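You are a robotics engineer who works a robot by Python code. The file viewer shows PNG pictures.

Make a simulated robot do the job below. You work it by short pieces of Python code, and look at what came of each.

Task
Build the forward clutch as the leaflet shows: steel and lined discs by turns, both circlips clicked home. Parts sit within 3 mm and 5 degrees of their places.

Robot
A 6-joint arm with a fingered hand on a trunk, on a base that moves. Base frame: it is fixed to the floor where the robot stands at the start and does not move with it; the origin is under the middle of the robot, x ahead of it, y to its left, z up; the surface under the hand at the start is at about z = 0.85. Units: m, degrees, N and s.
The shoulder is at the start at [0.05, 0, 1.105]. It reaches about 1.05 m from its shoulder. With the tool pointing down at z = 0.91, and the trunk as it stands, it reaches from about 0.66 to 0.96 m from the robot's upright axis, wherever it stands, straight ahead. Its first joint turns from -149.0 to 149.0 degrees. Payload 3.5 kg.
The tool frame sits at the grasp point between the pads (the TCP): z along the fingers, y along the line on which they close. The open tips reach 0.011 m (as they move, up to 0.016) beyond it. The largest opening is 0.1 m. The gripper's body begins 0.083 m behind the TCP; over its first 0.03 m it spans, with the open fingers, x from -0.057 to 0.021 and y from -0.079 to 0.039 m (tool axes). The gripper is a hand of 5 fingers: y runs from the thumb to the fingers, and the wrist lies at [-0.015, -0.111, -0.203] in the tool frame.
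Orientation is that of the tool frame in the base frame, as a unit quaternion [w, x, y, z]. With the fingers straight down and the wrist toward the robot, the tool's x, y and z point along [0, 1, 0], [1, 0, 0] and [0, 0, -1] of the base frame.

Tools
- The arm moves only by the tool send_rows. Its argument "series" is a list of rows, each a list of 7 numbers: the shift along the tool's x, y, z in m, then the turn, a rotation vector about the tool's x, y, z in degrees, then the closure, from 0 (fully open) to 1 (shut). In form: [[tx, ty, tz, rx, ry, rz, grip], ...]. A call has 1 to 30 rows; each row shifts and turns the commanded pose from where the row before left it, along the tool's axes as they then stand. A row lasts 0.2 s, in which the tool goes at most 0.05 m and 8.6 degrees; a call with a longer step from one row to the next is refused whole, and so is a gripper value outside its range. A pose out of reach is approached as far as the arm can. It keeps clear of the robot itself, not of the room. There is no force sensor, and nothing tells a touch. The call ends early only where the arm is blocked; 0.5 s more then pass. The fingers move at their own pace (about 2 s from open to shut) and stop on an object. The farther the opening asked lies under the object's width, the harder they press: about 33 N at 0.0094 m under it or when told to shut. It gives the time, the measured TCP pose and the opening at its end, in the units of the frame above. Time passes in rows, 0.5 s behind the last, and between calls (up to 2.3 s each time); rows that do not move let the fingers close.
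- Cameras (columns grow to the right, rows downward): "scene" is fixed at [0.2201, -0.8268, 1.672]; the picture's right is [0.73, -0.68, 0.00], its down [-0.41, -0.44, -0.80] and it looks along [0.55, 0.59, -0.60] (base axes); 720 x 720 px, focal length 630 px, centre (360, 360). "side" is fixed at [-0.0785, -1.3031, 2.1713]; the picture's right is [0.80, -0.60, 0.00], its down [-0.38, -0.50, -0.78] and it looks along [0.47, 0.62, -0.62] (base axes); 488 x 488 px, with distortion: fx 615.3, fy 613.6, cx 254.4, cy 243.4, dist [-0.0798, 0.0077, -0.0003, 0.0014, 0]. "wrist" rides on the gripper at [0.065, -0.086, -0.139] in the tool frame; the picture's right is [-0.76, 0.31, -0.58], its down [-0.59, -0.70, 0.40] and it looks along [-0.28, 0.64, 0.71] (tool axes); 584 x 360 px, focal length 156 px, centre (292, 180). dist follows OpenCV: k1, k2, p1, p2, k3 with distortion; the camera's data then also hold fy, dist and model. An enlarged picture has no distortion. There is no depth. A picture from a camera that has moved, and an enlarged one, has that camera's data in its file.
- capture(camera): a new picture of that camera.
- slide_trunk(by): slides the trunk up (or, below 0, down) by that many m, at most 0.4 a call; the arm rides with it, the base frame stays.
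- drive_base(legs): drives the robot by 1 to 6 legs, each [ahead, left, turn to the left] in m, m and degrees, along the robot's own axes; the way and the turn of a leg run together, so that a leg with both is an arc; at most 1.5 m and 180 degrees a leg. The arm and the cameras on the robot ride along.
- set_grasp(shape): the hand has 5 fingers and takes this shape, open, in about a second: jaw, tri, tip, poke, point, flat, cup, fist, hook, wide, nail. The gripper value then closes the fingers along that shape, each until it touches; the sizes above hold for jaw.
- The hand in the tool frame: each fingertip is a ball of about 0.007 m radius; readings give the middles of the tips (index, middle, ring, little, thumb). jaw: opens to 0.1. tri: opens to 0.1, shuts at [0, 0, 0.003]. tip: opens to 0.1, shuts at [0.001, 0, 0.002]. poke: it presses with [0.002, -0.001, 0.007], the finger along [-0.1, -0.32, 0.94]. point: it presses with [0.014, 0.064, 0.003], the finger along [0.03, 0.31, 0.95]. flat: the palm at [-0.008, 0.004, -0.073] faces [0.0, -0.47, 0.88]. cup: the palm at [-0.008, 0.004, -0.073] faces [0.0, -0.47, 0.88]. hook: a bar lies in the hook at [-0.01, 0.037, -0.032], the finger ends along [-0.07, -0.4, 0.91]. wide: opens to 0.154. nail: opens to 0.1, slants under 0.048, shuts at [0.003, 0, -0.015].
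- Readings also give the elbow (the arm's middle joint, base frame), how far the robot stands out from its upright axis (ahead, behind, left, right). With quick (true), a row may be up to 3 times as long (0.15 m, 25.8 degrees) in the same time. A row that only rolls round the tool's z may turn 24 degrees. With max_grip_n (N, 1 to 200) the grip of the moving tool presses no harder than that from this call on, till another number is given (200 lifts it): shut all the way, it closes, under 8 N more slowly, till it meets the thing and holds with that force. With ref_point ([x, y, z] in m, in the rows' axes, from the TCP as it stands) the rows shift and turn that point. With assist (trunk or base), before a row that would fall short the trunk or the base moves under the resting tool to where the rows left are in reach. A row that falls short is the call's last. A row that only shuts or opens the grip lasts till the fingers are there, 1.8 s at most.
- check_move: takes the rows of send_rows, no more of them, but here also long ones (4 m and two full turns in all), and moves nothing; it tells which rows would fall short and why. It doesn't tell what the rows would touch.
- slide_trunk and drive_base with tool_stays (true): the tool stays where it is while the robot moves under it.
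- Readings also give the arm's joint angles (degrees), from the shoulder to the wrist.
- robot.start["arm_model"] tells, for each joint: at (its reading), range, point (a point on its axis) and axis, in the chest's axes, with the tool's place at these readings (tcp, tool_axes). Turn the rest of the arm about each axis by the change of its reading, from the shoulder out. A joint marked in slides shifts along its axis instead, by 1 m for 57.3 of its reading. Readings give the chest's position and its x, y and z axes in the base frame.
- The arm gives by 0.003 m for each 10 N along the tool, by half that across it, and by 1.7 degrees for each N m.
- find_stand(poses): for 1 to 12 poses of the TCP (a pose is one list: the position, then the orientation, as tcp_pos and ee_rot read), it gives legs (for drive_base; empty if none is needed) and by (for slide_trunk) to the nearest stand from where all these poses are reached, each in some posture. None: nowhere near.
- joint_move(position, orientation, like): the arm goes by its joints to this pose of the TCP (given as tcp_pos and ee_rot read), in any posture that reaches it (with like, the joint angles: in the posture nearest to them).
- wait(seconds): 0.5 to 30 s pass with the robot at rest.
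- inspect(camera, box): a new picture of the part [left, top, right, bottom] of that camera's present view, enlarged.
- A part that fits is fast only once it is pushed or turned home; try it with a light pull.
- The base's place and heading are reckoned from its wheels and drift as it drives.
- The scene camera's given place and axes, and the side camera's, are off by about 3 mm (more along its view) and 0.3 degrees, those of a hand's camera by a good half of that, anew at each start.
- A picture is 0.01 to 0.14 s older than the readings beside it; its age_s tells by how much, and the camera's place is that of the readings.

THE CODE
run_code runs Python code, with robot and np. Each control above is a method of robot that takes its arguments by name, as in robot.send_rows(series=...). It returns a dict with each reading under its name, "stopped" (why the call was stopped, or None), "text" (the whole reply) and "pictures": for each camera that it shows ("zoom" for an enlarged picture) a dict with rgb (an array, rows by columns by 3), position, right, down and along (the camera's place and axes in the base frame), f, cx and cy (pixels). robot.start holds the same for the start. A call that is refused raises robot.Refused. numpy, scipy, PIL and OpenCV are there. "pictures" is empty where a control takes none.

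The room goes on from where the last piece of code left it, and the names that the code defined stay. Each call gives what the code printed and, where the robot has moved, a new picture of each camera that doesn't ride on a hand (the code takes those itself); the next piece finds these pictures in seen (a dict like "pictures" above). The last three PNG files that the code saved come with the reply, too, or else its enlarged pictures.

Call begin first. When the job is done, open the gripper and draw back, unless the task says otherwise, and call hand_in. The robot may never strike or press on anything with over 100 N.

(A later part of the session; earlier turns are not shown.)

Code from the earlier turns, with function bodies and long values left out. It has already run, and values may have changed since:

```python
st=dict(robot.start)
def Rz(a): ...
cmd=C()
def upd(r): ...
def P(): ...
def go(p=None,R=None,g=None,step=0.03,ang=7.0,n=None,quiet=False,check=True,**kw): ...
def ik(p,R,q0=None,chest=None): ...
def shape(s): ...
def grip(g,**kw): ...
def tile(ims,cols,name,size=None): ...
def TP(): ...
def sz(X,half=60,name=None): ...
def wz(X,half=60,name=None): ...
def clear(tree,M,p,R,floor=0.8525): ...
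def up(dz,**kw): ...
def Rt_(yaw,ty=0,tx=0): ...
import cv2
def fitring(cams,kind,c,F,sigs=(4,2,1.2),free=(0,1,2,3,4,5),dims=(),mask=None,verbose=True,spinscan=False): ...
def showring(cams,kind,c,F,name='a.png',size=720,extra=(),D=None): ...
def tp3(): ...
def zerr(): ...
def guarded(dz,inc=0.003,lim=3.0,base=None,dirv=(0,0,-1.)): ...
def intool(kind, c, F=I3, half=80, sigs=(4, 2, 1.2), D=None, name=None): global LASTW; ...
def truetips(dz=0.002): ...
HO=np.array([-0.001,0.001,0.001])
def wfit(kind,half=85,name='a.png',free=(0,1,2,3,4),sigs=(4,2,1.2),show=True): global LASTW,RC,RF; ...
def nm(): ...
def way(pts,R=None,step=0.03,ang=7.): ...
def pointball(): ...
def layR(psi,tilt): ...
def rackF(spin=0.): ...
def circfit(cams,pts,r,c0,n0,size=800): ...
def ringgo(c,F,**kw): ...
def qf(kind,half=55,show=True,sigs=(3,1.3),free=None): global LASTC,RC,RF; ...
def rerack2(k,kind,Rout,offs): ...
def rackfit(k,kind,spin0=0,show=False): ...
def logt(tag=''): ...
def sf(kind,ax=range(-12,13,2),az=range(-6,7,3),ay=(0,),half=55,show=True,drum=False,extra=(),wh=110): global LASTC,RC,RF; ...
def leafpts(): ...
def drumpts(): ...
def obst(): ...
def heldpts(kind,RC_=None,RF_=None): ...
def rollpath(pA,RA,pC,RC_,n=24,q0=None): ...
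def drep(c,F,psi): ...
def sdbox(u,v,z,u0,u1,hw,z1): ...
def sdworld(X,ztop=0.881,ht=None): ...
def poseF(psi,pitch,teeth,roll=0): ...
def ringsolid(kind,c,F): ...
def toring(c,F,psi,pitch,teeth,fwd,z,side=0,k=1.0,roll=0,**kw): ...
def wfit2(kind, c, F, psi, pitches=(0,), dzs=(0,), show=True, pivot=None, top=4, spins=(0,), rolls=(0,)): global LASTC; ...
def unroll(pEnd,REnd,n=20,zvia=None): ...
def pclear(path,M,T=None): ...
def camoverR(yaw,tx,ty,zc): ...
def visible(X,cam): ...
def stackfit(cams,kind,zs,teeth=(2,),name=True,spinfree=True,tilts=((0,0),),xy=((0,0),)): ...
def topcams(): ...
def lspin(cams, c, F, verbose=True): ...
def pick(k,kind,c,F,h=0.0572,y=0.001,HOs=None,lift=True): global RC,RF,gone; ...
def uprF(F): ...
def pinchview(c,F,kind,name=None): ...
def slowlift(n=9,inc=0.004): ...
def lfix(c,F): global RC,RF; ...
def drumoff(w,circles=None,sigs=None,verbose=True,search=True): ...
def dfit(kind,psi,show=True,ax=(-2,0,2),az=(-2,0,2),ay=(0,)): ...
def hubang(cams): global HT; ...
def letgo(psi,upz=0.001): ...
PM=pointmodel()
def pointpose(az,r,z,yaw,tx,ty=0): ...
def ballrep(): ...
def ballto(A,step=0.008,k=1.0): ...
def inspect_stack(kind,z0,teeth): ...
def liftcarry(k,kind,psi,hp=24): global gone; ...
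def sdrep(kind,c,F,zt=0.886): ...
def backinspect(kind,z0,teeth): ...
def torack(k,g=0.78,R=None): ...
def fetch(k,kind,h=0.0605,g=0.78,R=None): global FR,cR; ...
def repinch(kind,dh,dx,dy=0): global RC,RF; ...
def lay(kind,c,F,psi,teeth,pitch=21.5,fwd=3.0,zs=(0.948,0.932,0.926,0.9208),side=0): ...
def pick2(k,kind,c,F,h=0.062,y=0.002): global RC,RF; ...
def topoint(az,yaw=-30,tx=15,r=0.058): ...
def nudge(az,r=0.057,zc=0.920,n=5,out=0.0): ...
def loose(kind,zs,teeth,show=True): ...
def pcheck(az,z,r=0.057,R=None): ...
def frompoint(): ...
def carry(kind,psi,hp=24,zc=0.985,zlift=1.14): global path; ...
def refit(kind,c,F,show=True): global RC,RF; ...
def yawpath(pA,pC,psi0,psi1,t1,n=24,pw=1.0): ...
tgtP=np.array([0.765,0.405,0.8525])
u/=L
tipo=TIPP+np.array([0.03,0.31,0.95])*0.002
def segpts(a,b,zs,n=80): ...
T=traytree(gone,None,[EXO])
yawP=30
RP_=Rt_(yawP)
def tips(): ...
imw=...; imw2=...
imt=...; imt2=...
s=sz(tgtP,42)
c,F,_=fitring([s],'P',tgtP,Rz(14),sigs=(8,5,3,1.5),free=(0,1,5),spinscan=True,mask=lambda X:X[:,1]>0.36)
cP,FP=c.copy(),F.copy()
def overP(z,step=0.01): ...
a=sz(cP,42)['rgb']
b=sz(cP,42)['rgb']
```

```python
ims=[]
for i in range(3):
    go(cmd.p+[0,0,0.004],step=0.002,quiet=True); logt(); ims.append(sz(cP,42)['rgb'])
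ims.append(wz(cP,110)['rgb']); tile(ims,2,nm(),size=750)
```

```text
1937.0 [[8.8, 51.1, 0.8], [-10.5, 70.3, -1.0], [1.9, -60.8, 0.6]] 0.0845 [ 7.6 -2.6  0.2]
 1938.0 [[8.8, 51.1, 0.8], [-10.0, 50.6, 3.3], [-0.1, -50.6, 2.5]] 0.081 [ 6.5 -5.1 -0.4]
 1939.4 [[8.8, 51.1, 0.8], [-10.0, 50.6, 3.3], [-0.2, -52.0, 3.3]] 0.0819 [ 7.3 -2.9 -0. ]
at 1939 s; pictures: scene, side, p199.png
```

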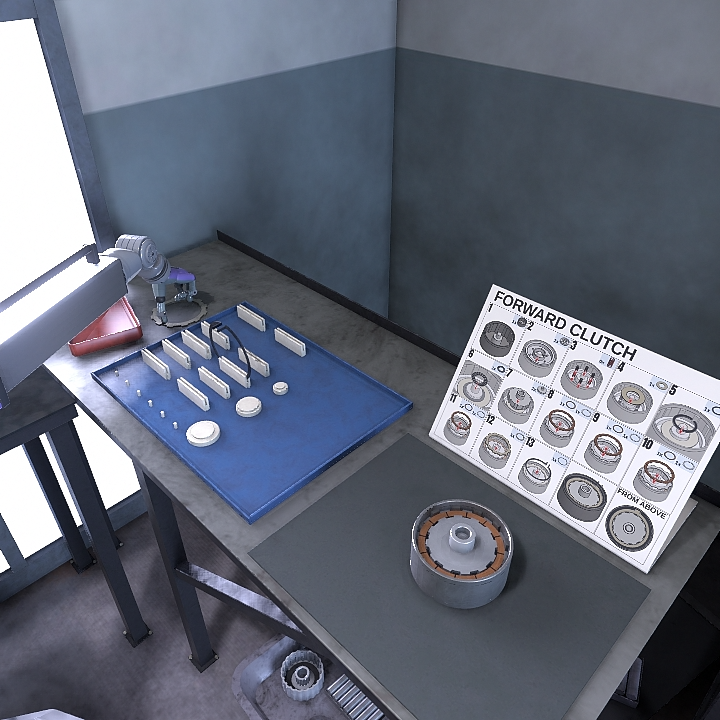

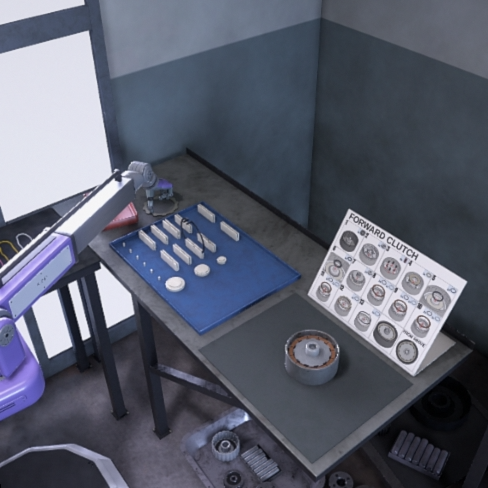

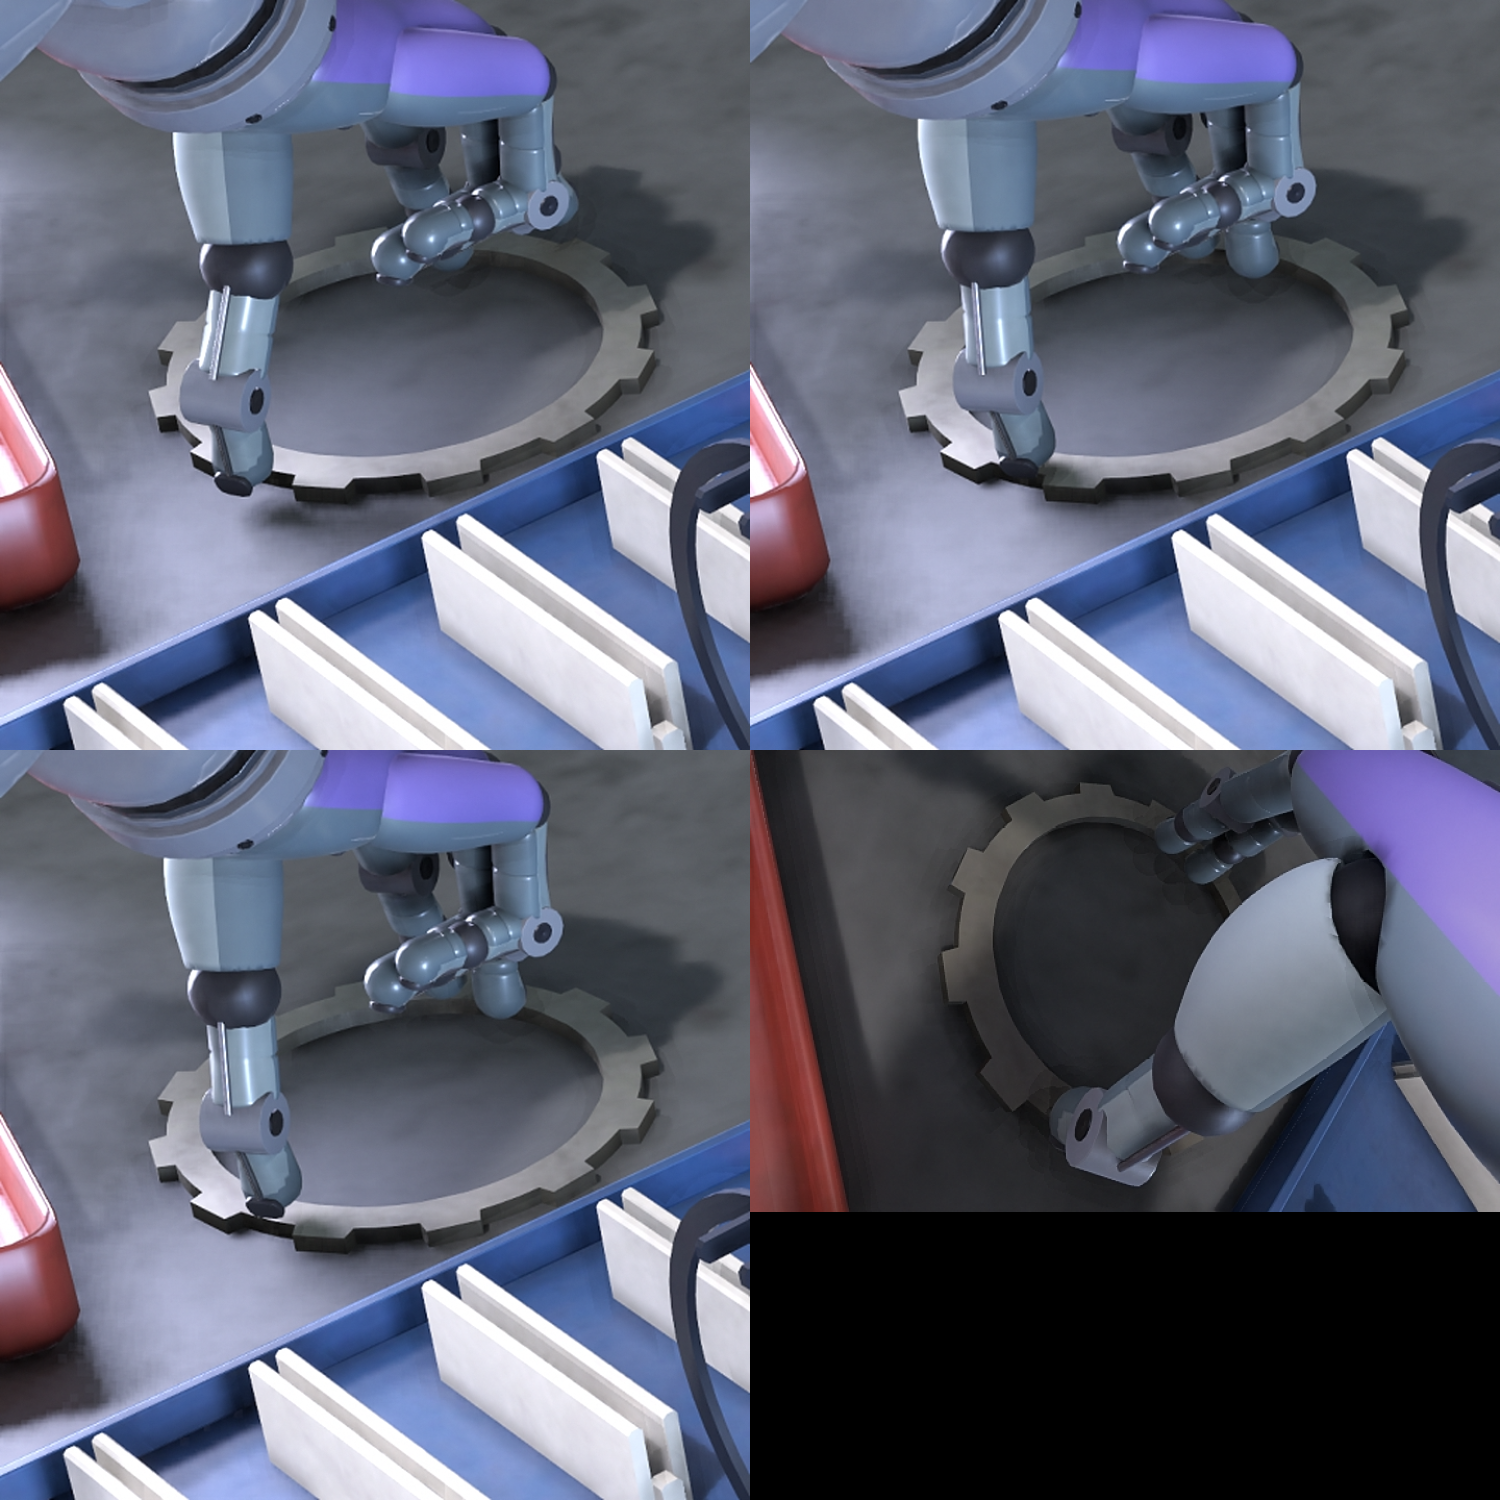

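```python
up(0.02,step=0.006,quiet=True); up(0.03,step=0.015,quiet=True)
shape('wide'); upd(robot.wait(seconds=1)); rec={}
for g in (0.10,0.13,0.16,0.19):
    grip(g); upd(robot.wait(seconds=0.5)); rec[g]=np.array(st['fingertips']); print(g,tips(),st['finger_gap'])
grip(0.10)
s=sz(cP,42)
c,F,_=fitring([s],'P',cP+[0.008,0.005,0],FP,sigs=(8,5,3,1.5),free=(0,1,5),spinscan=True,mask=lambda X:X[:,1]>0.36)
cP,FP=c.copy(),F.copy(); thP=np.degrees(np.arctan2(F[1,0],F[0,0]))%30; print(thP); intool('P',cP,F=FP,half=100,sigs=(4,2,1.2)); showring([s,LASTW],'P',cP,FP,name=nm(),size=800)
gs=np.array(list(rec)); A_=np.array([rec[g] for g in gs]); co=np.polyfit(gs,A_.reshape(len(gs),-1),1)
def wtips(g): return (co[0]*g+co[1]).reshape(5,3)
t=wtips(0.16); print((t*1000).round(1))
n=np.cross(t[0]-t[4],t[1]-t[4]); n/=np.linalg.norm(n)*np.sign(n[2]); a=(t[0]+t[1])/2-t[4]; a/=np.linalg.norm(a); Lw=np.c_[np.cross(a,n),a,n]; print(Lw.round(3))
for yw in (thP+15-30,thP+15,thP+45):
    Rw=Rt_(yw)@Lw.T; cw=t[4]+a*0.0696; pw=cP+[0,0,0.004]-Rw@cw; print(round(yw),pw.round(3),ik(pw,Rw)[0].round(1))
```

```text
0.1 [[5.8, 74.8, -12.7], [-10.6, 76.9, -8.0], [-27.2, 77.5, -12.9], [-45.3, 70.6, -35.1], [-0.5, -77.6, -9.4]] 0.1368
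0.13 [[6.4, 71.7, -10.9], [-10.9, 73.9, -7.8], [-26.7, 74.5, -10.6], [-45.7, 69.3, -34.1], [-0.6, -77.1, -5.6]] 0.1343
0.16 [[5.4, 70.5, -8.9], [-11.0, 71.7, -5.2], [-27.0, 72.2, -8.8], [-44.8, 67.0, -32.2], [0.4, -73.7, -4.4]] 0.127
0.19 [[6.4, 68.0, -8.2], [-10.8, 70.9, -3.9], [-26.3, 69.4, -7.4], [-44.0, 64.7, -29.0], [-0.8, -69.6, -2.4]] 0.1248
ring c [0.7746 0.4091 0.8525] n [0. 0. 1.] score 0.884 {}
10.28718040862931
in tool [-2.1 11.4 68.4] HO [-0.3 -4.9  0.8]
[[  6.   70.2  -9.4]
 [-10.9  72.3  -5.5]
 [-26.7  72.1  -9. ]
 [-44.7  66.9 -31.6]
 [ -0.4 -73.1  -4.3]]
[[ 0.973 -0.014  0.229]
 [ 0.009  1.     0.024]
 [-0.229 -0.021  0.973]]
-5 [0.778 0.409 0.85 ] [-38.1  86.6   0.   21.8 -34.3 -69.2  45.1]
25 [0.778 0.411 0.85 ] [-35.3  86.5   0.   19.6 -20.  -53.6  12. ]
55 [0.777 0.412 0.85 ] [-31.4  86.4   0.   19.    5.7 -49.1 -31.3]
at 1950 s; pictures: scene, side, p200.png
```

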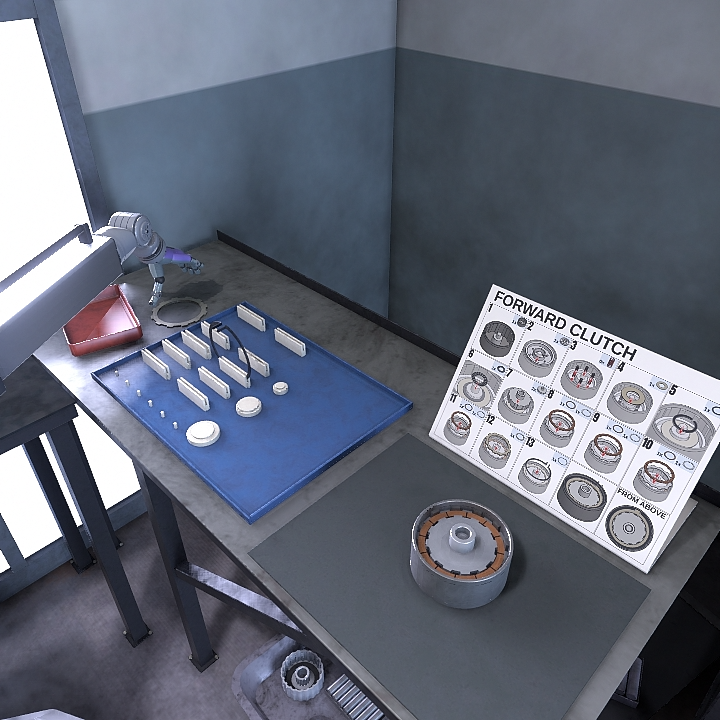

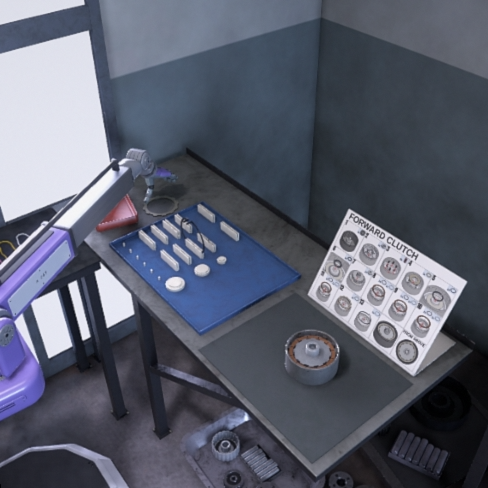

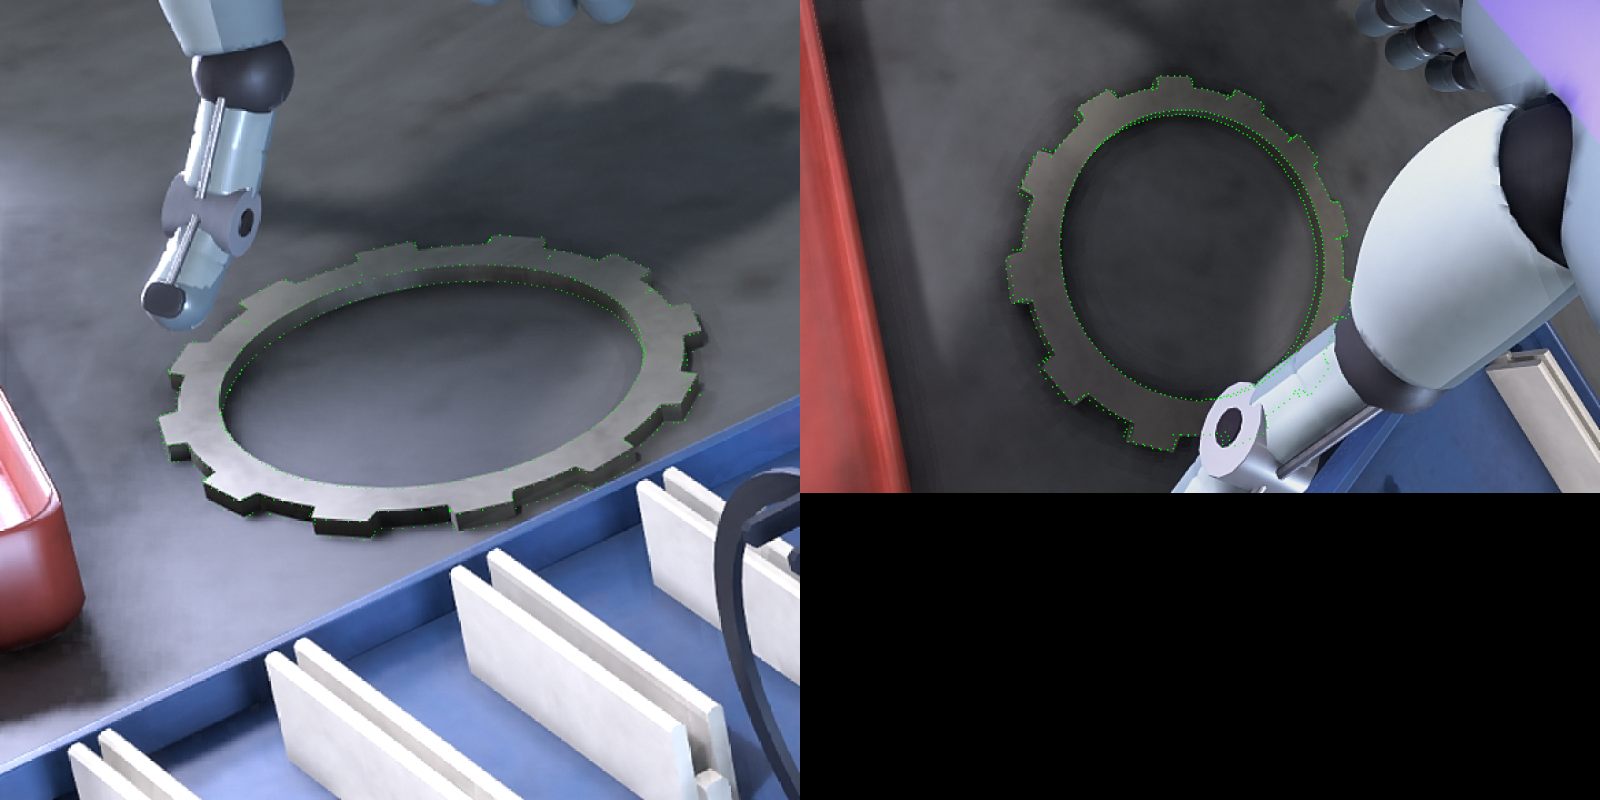

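```python
shape('point'); upd(robot.wait(seconds=1))
tgtP=np.array([0.753,0.402,0.8525]); u=tgtP-cP; u[2]=0; u/=np.linalg.norm(u)
Re=Rt_(25,0,14); A=cP+u*0.03; B=tgtP+u*0.0465
print([round(clear(T,PM,np.r_[X_[:2],0.8575]-Re@tipo,Re,floor=0)*1000) for X_ in (A,B)])
p,R=TP(); go(cmd.p+(np.r_[A[:2],0.90]-Re@tipo)-(p+HO),Re,step=0.02,quiet=True); intool('P',cP,F=FP,half=110,sigs=(4,2,1.2))
ballto(np.r_[A[:2],0.87],step=0.008); ballto(np.r_[A[:2],0.8545],step=0.004); print(pointball(),zerr())
ballto(np.r_[B[:2],0.8545],step=0.004); print(pointball(),zerr())
go(cmd.p-u*0.004,quiet=True); up(0.02,step=0.005,quiet=True); up(0.05,step=0.02,quiet=True)
shape('wide'); grip(0.10)
s=sz(tgtP,42)
c,F,_=fitring([s],'P',tgtP,FP,sigs=(8,5,3,1.5),free=(0,1,5),spinscan=True,mask=lambda X:X[:,1]>0.36)
cP,FP=c.copy(),F.copy(); thP=np.degrees(np.arctan2(F[1,0],F[0,0]))%30; print(thP); showring([s],'P',cP,FP,name=nm(),size=800)
for yw in (thP+15,thP+45):
    Rw=Rt_(yw)@Lw.T; pw=cP+[0,0,0.004]-Rw@cw; print(round(yw),pw.round(3),ik(pw,Rw)[0].round(1))
```

```text
[27, -1]
in tool [  9.4 106.9  40.4] HO [-0.5 -4.7  2.4]
[0.7463 0.3999 0.8552] 1.8312486889198176
[0.7077 0.3866 0.8543] 2.020037793724505
ring c [0.7534 0.4018 0.8525] n [0. 0. 1.] score 0.919 {}
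11.035986822869225
26 [0.756 0.403 0.85 ] [-35.6  86.4   0.   18.4 -19.8 -53.4  11.5]
56 [0.755 0.405 0.85 ] [-31.6  86.4   0.   17.9   6.1 -49.1 -32. ]
at 1964 s; pictures: scene, side, p201.png
```

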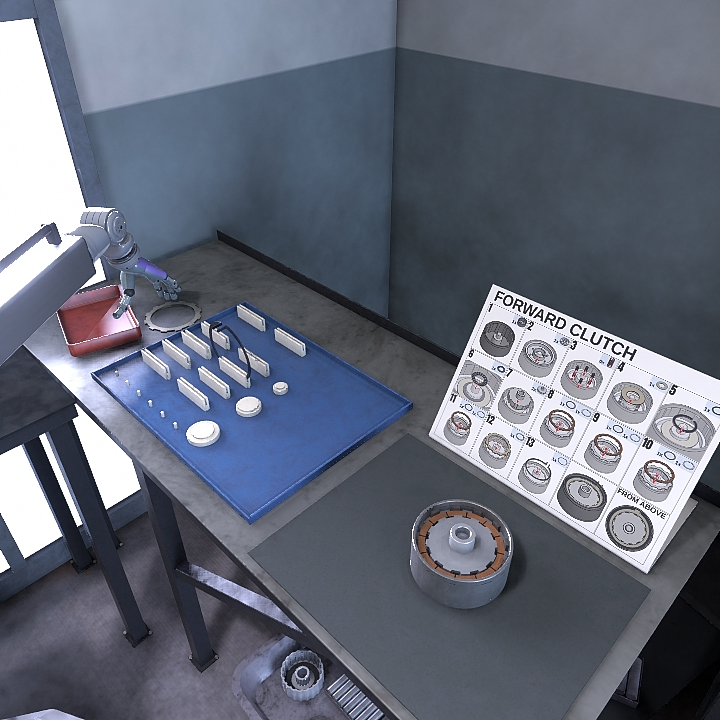

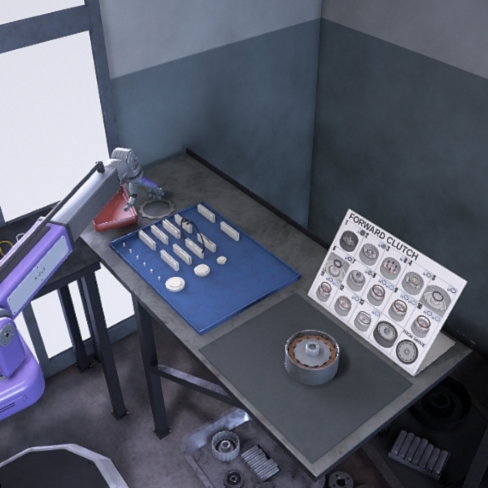

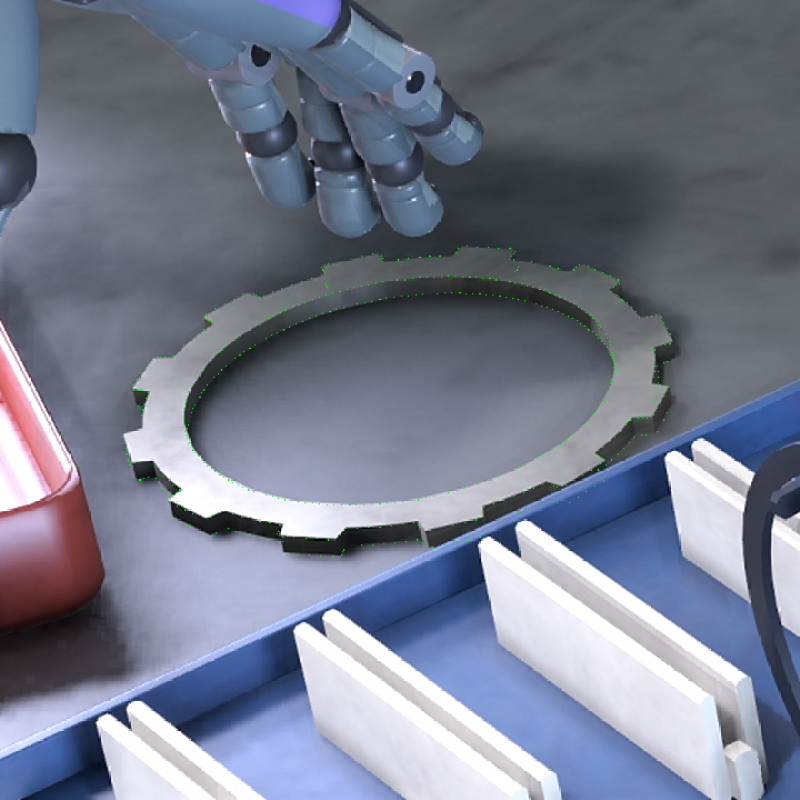

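```python
a0=robot.start['pictures']['scene']['rgb']; a1=seen['scene']['rgb']
tile([cv2.resize(x[275:365,45:155],None,fx=6,fy=6,interpolation=cv2.INTER_CUBIC) for x in (a0,a1)],2,nm(),size=660)
yawW=thP+45; Rw=Rt_(yawW)@Lw.T
def overW(dz,step=0.01,R_=None):
    p,R=TP(); R_=cmd.R if R_ is None else R_; Rr=R_@cmd.R.T@R
    go(cmd.p+(cP+[0,0,0.004+dz]-Rr@(cw+[0,0,0.002]))-(p+HO),R_,step=step,quiet=True)
up(0.02,quiet=True); overW(0.075,0.02,Rw); overW(0.035); intool('P',cP,F=FP,half=110,sigs=(4,2,1.2)); overW(0.015,0.006); intool('P',cP,F=FP,half=125,sigs=(3,1.2))
def wrep():
    Fy=Rz(yawW); print('tips along/across/up',((truetips()-cP)@Fy*1000).round(1).tolist()); logt()
wrep(); showring([sz(cP,45),LASTW],'P',cP,FP,name=nm(),size=800)
```

```text
in tool [ 7.4 -3.3 31.9] HO [ 0.1 -3.9  0.6]
in tool [ 2.6 -3.4 14.1] HO [ 0.3 -3.7  0.3]
tips along/across/up [[78.8, 9.8, 22.0], [81.3, -7.5, 22.9], [-74.8, 1.7, 23.4]]
 1969.1 [[6.4, 75.0, -13.1], [-10.6, 77.4, -10.1], [-0.5, -78.7, -9.5]] 0.1387 [ 7.1 -3.1 -1. ]
at 1969 s; pictures: scene, side, p202.png, p203.png
```

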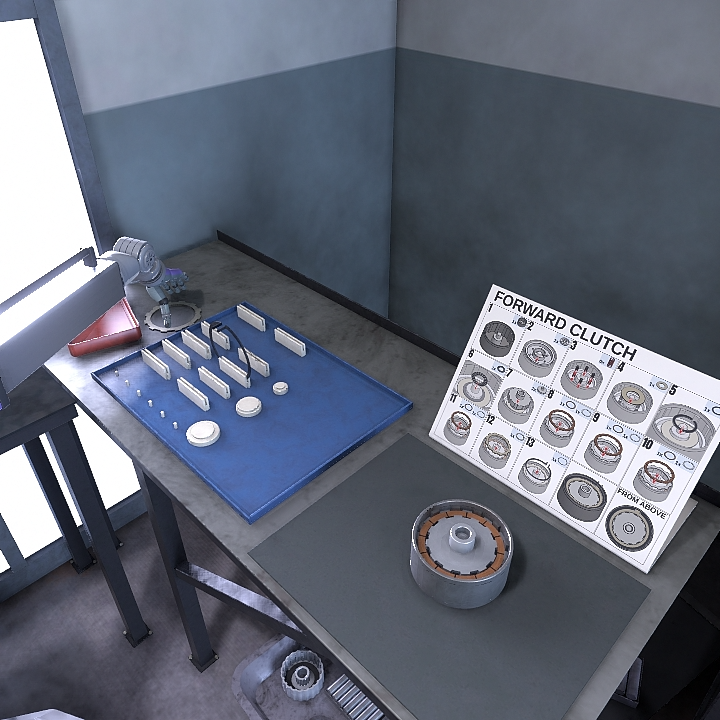

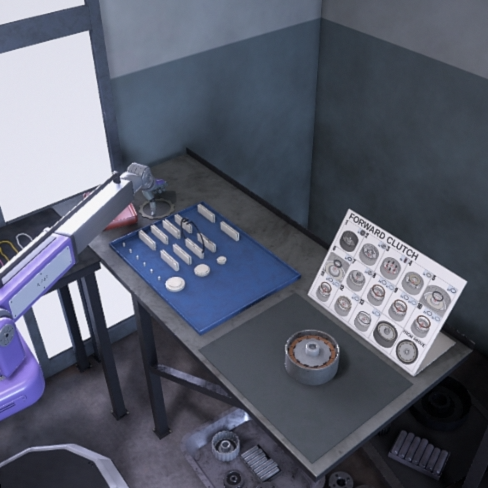

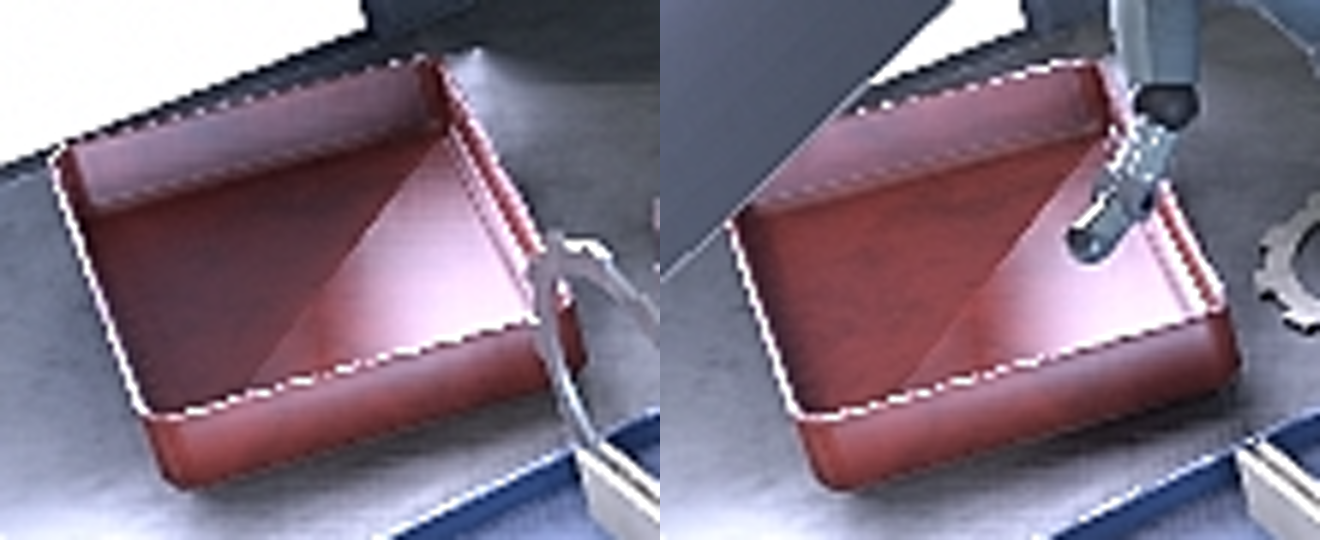

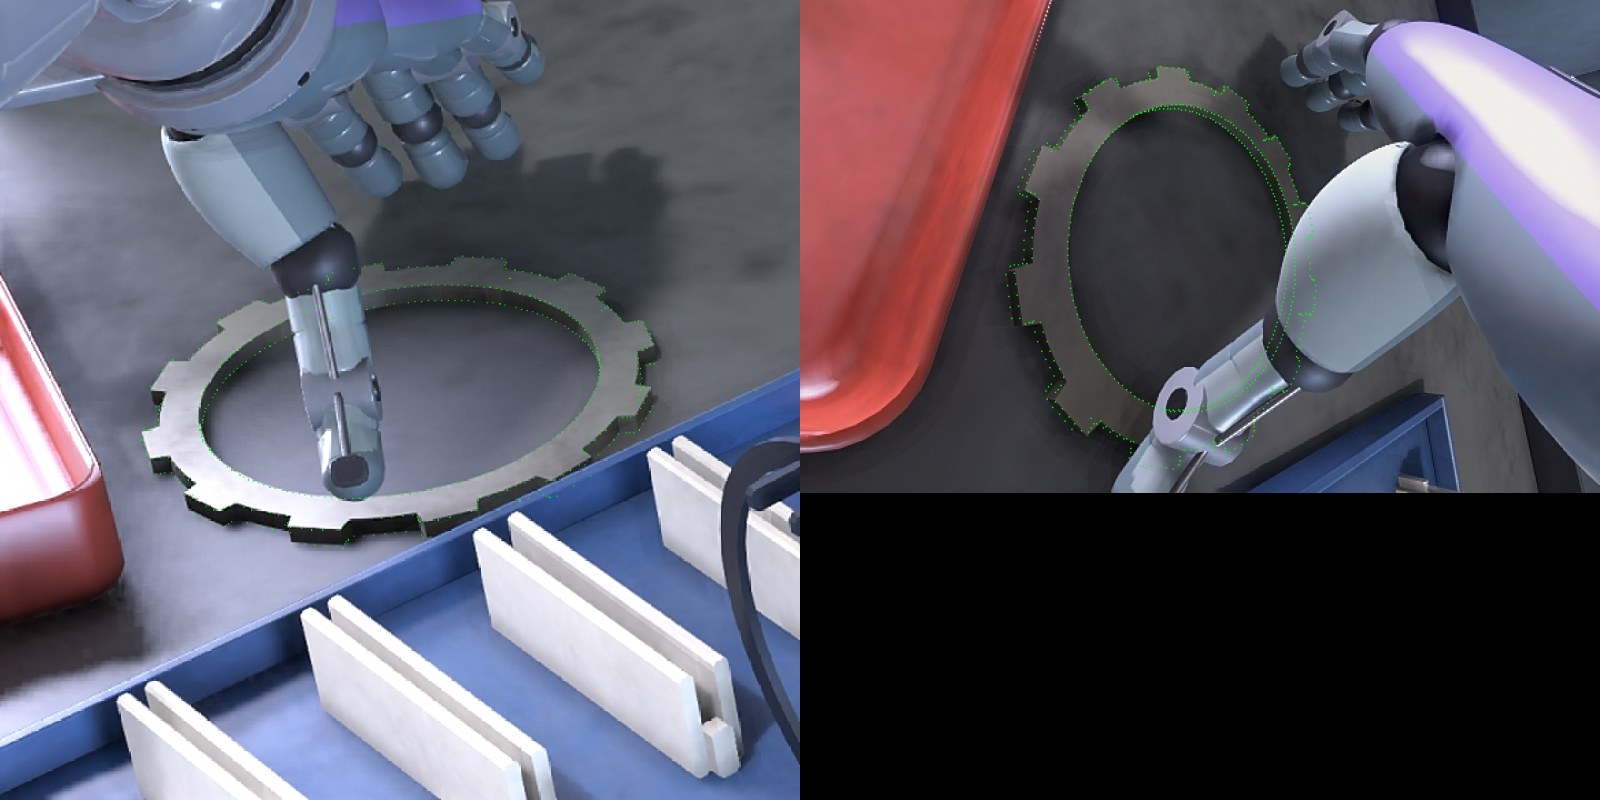

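```python
Fy=Rz(yawW); go(cmd.p-Fy[:,1]*0.0012-Fy[:,0]*0.0007,quiet=True); grip(0.135); wrep()
go(cmd.p+[0,0,-0.008],step=0.003,quiet=True); intool('P',cP,F=FP,half=125,sigs=(3,1.2)); wrep()
ok=guarded(0.012,inc=0.002,lim=2.0,base=0.0); intool('P',cP,F=FP,half=125,sigs=(3,1.2)); wrep()
tile([sz(cP,45)['rgb'],wz(cP,135)['rgb']],2,nm(),size=900)
```

```text
tips along/across/up [[73.8, 7.3, 19.0], [78.0, -9.4, 22.1], [-69.6, -0.1, 17.4]]
 1970.6 [[5.7, 70.8, -9.6], [-11.3, 74.9, -8.8], [0.1, -72.6, -3.3]] 0.1341 [ 6.6 -3.  -0.5]
in tool [ 2.2 -3.2  7.2] HO [ 0.9 -4.   0.6]
tips along/across/up [[76.0, 7.5, 13.9], [77.9, -10.1, 12.9], [-72.5, -0.4, 12.7]]
 1971.8 [[5.7, 72.5, -11.6], [-11.2, 74.4, -6.6], [-0.5, -75.9, -5.5]] 0.1331 [ 6.4 -2.2  0.7]
free [np.float64(0.3), np.float64(0.9), np.float64(1.1), np.float64(0.7), np.float64(0.2), np.float64(1.1)]
in tool [-0.2 -3.3 -3.7] HO [ 0.1 -3.4  1.2]
tips along/across/up [[75.8, 7.4, 2.6], [77.8, -10.2, 1.6], [-72.6, -0.5, 1.6]]
 1974.8 [[5.7, 72.5, -11.6], [-11.2, 74.4, -6.6], [-0.5, -75.9, -5.5]] 0.1331 [ 8.  -3.6  1.1]
at 1975 s; pictures: scene, side, p204.png
```

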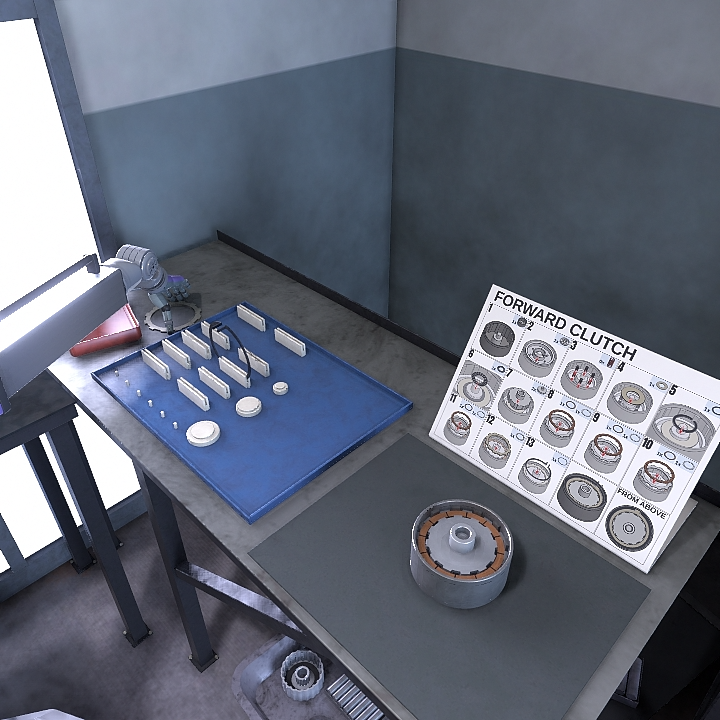

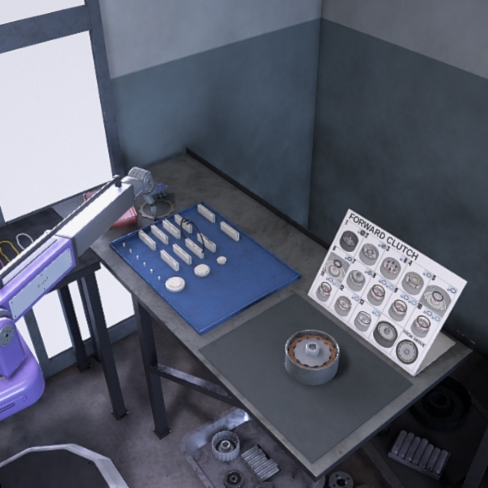

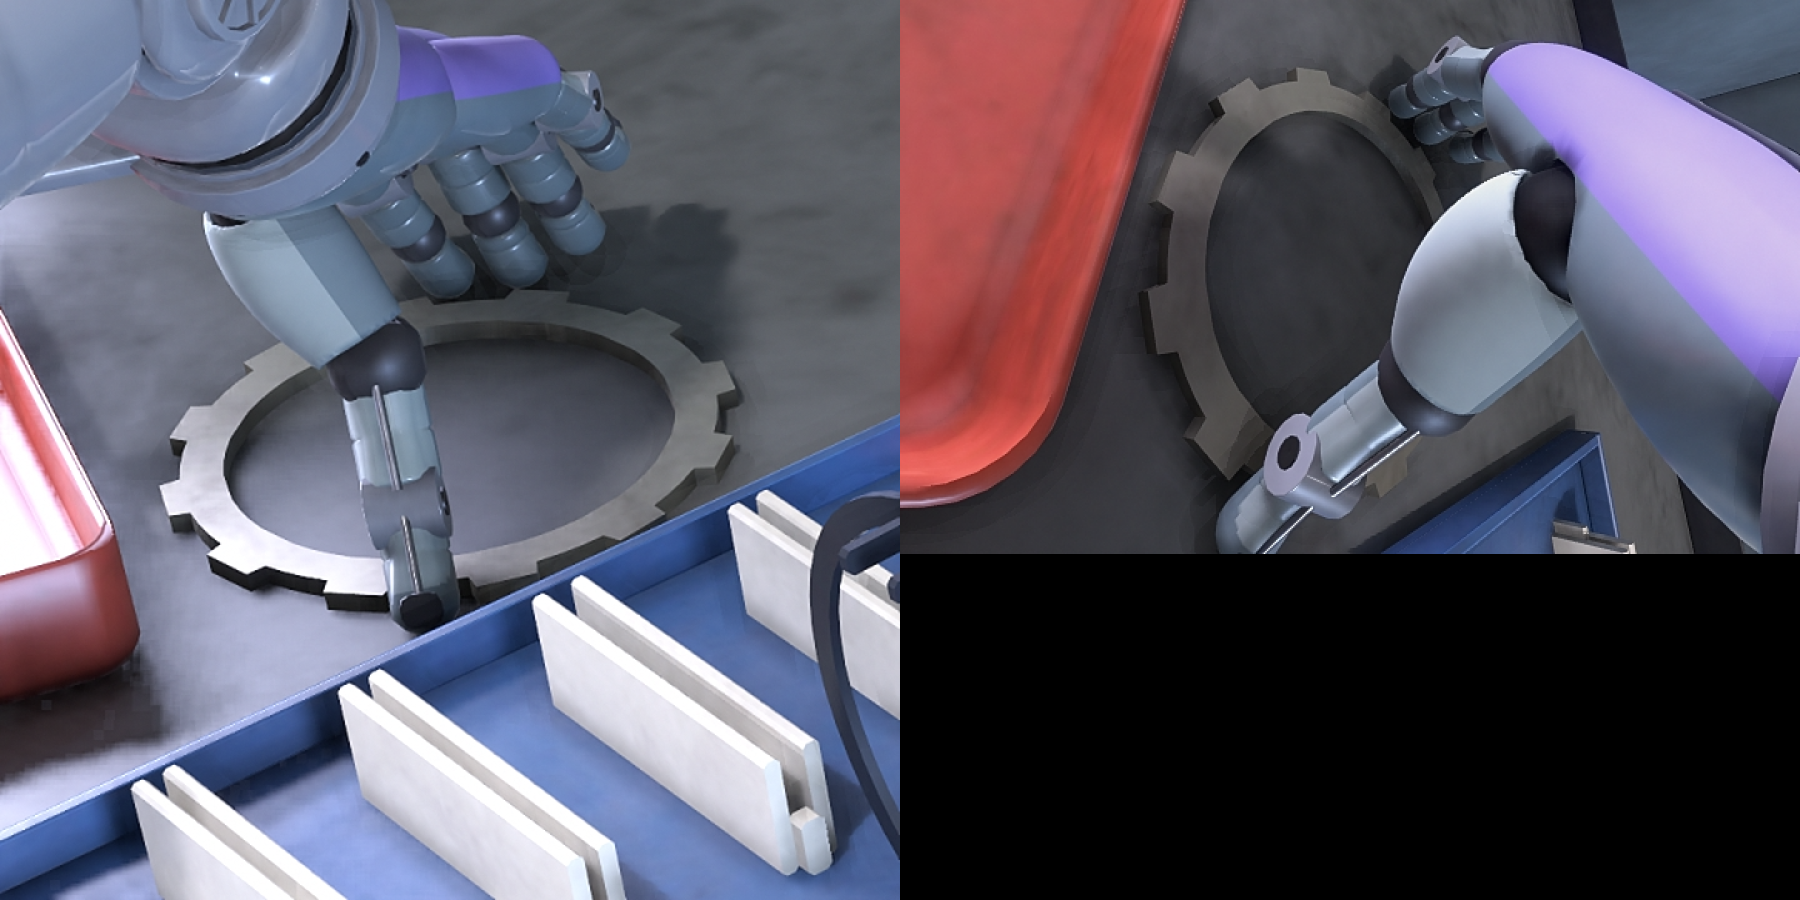

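```python
grip(0.17); wrep(); grip(0.215); upd(robot.wait(seconds=1.0)); wrep(); ims=[sz(cP,45)['rgb']]
for i in range(3):
    go(cmd.p+[0,0,0.004],step=0.002,quiet=True); logt(); ims.append(sz(cP,45)['rgb'])
tile(ims,2,nm(),size=750)
```

```text
tips along/across/up [[70.1, 7.5, 0.1], [73.9, -9.0, 2.6], [-67.1, -0.9, -0.8]]
 1975.7 [[5.7, 67.0, -7.9], [-10.9, 70.7, -6.6], [-1.0, -70.2, -1.8]] 0.1301 [ 6.2 -2.8  3.3]
tips along/across/up [[68.3, 6.6, 0.5], [73.1, -11.2, 1.5], [-65.7, -2.4, 0.8]]
 1977.5 [[5.3, 65.6, -7.0], [-12.3, 70.3, -4.0], [-2.4, -68.4, -2.1]] 0.1219 [ 6.2 -3.7  5.4]
 1978.2 [[6.5, 66.8, -6.9], [-10.3, 71.3, -3.5], [-1.5, -68.0, -2.4]] 0.1218 [ 7.1 -3.3  1.1]
 1979.1 [[5.8, 65.8, -5.8], [-10.6, 69.2, -2.7], [-0.7, -67.0, -2.2]] 0.1194 [ 7.4 -2.2  0.3]
 1980.1 [[7.4, 65.8, -7.2], [-11.5, 68.2, -2.6], [-0.2, -67.9, -2.6]] 0.1225 [ 8.2 -2.6  0.4]
at 1980 s; pictures: scene, side, p205.png
```

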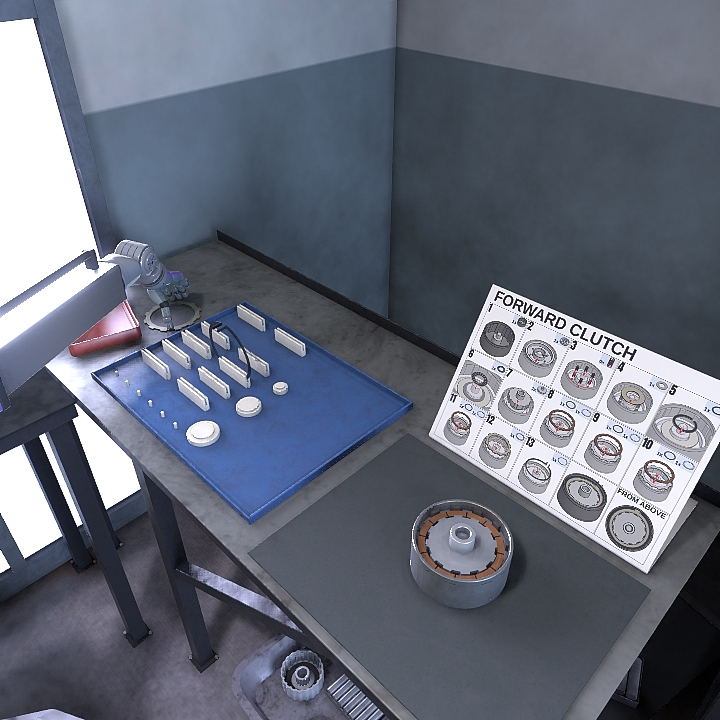

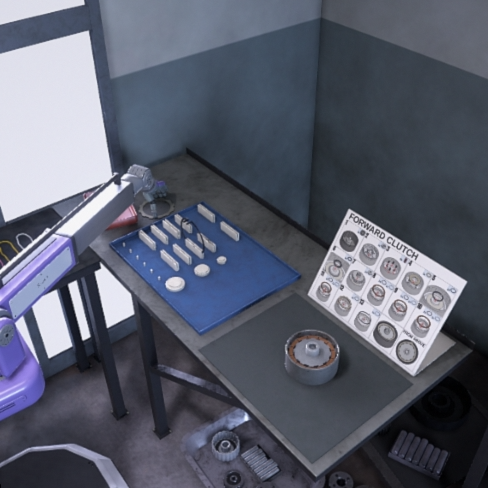

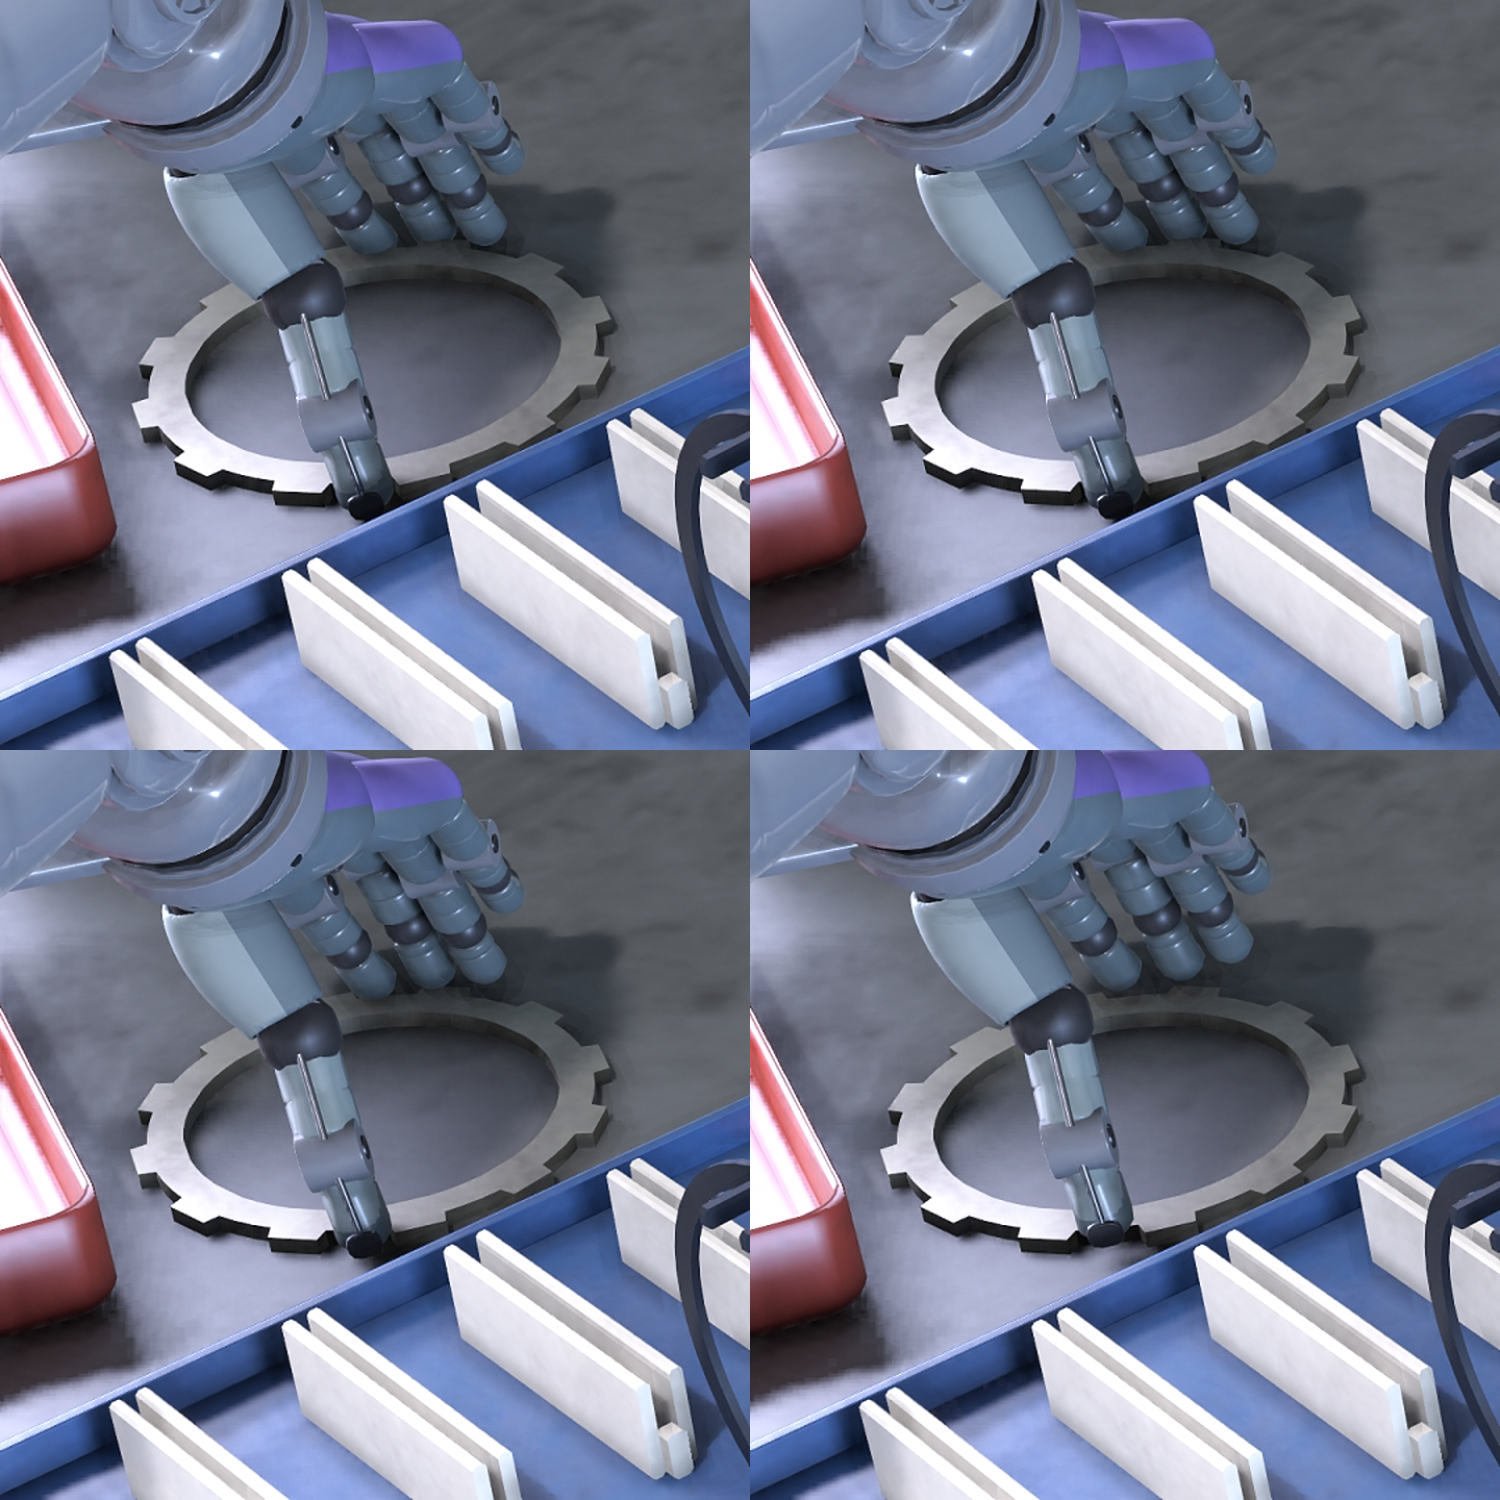

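```python
grip(0.135); upd(robot.wait(seconds=0.5))
s=sz(cP,45); c,F,_=fitring([s],'P',cP,FP,sigs=(3,1.5),free=(0,1,5),mask=lambda X:X[:,1]>0.36); cP,FP=c.copy(),F.copy(); thP=np.degrees(np.arctan2(F[1,0],F[0,0]))%30; print(thP)
intool('P',cP,F=FP,half=125,sigs=(3,1.2)); wrep()
t=(truetips()-cP)@Fy; dl=-((t[0,1]+t[1,1])/2+t[2,1])/2; da=-((t[0,0]+t[1,0])/2+t[2,0]-0.003)/2; print(dl,da)
go(cmd.p+Fy[:,1]*dl+Fy[:,0]*da,quiet=True); go(cmd.p+[0,0,-0.012],step=0.003,quiet=True); wrep()
grip(0.19); wrep(); grip(0.27); upd(robot.wait(seconds=1.5)); wrep(); print(tips()); ims=[sz(cP,45)['rgb']]
for i in range(3):
    go(cmd.p+[0,0,0.004],step=0.002,quiet=True); logt(); ims.append(sz(cP,45)['rgb'])
tile(ims,2,nm(),size=750)
```

```text
ring c [0.7542 0.4049 0.8525] n [0. 0. 1.] score 0.855 {}
11.590632921827117
in tool [3.6 0.5 7. ] HO [-0.1 -4.6  1. ]
tips along/across/up [[72.1, 7.0, 12.6], [73.8, -10.5, 13.8], [-76.2, -1.2, 13.1]]
 1981.3 [[7.0, 72.3, -10.4], [-10.3, 74.0, -7.6], [0.0, -76.0, -5.8]] 0.1328 [ 8.2 -2.6  0.4]
0.0014751319558421179 0.0031367590885112
tips along/across/up [[74.9, 8.0, 0.8], [76.7, -8.8, 1.7], [-73.4, 0.4, 1.1]]
 1983.2 [[6.2, 72.3, -10.5], [-10.3, 74.0, -7.6], [0.0, -76.0, -5.8]] 0.1331 [ 7.6 -2.9  0.3]
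tips along/across/up [[69.2, 7.2, 0.5], [71.4, -8.8, 0.9], [-68.9, -0.6, -0.1]]
 1984.2 [[5.3, 67.3, -8.0], [-10.4, 69.5, -4.8], [-1.1, -70.7, -2.3]] 0.1288 [ 5.5 -3.2  4.2]
tips along/across/up [[66.4, 6.4, -0.2], [72.1, -11.1, 1.2], [-66.1, -0.7, 0.5]]
 1986.4 [[5.2, 64.5, -6.2], [-12.2, 70.1, -3.6], [-0.7, -68.0, -2.1]] 0.1206 [ 6.2 -3.5  6.1]
[[5.2, 64.5, -6.2], [-12.2, 70.1, -3.6], [-27.1, 60.9, -1.7], [-43.5, 58.4, -23.8], [-0.7, -68.0, -2.1]]
 1987.3 [[6.2, 66.4, -6.0], [-12.2, 70.1, -3.6], [-0.7, -68.0, -2.1]] 0.1195 [ 8.2 -3.   1.3]
 1988.2 [[6.4, 65.0, -6.3], [-10.9, 68.1, -2.8], [-0.7, -66.4, -2.5]] 0.1188 [ 6.4 -2.8  2.3]
 1989.1 [[6.9, 59.1, -3.2], [-10.7, 62.6, 1.2], [-1.2, -60.2, 1.3]] 0.1122 [ 7.2 -2.7  1.9]
at 1989 s; pictures: scene, side, p206.png
```

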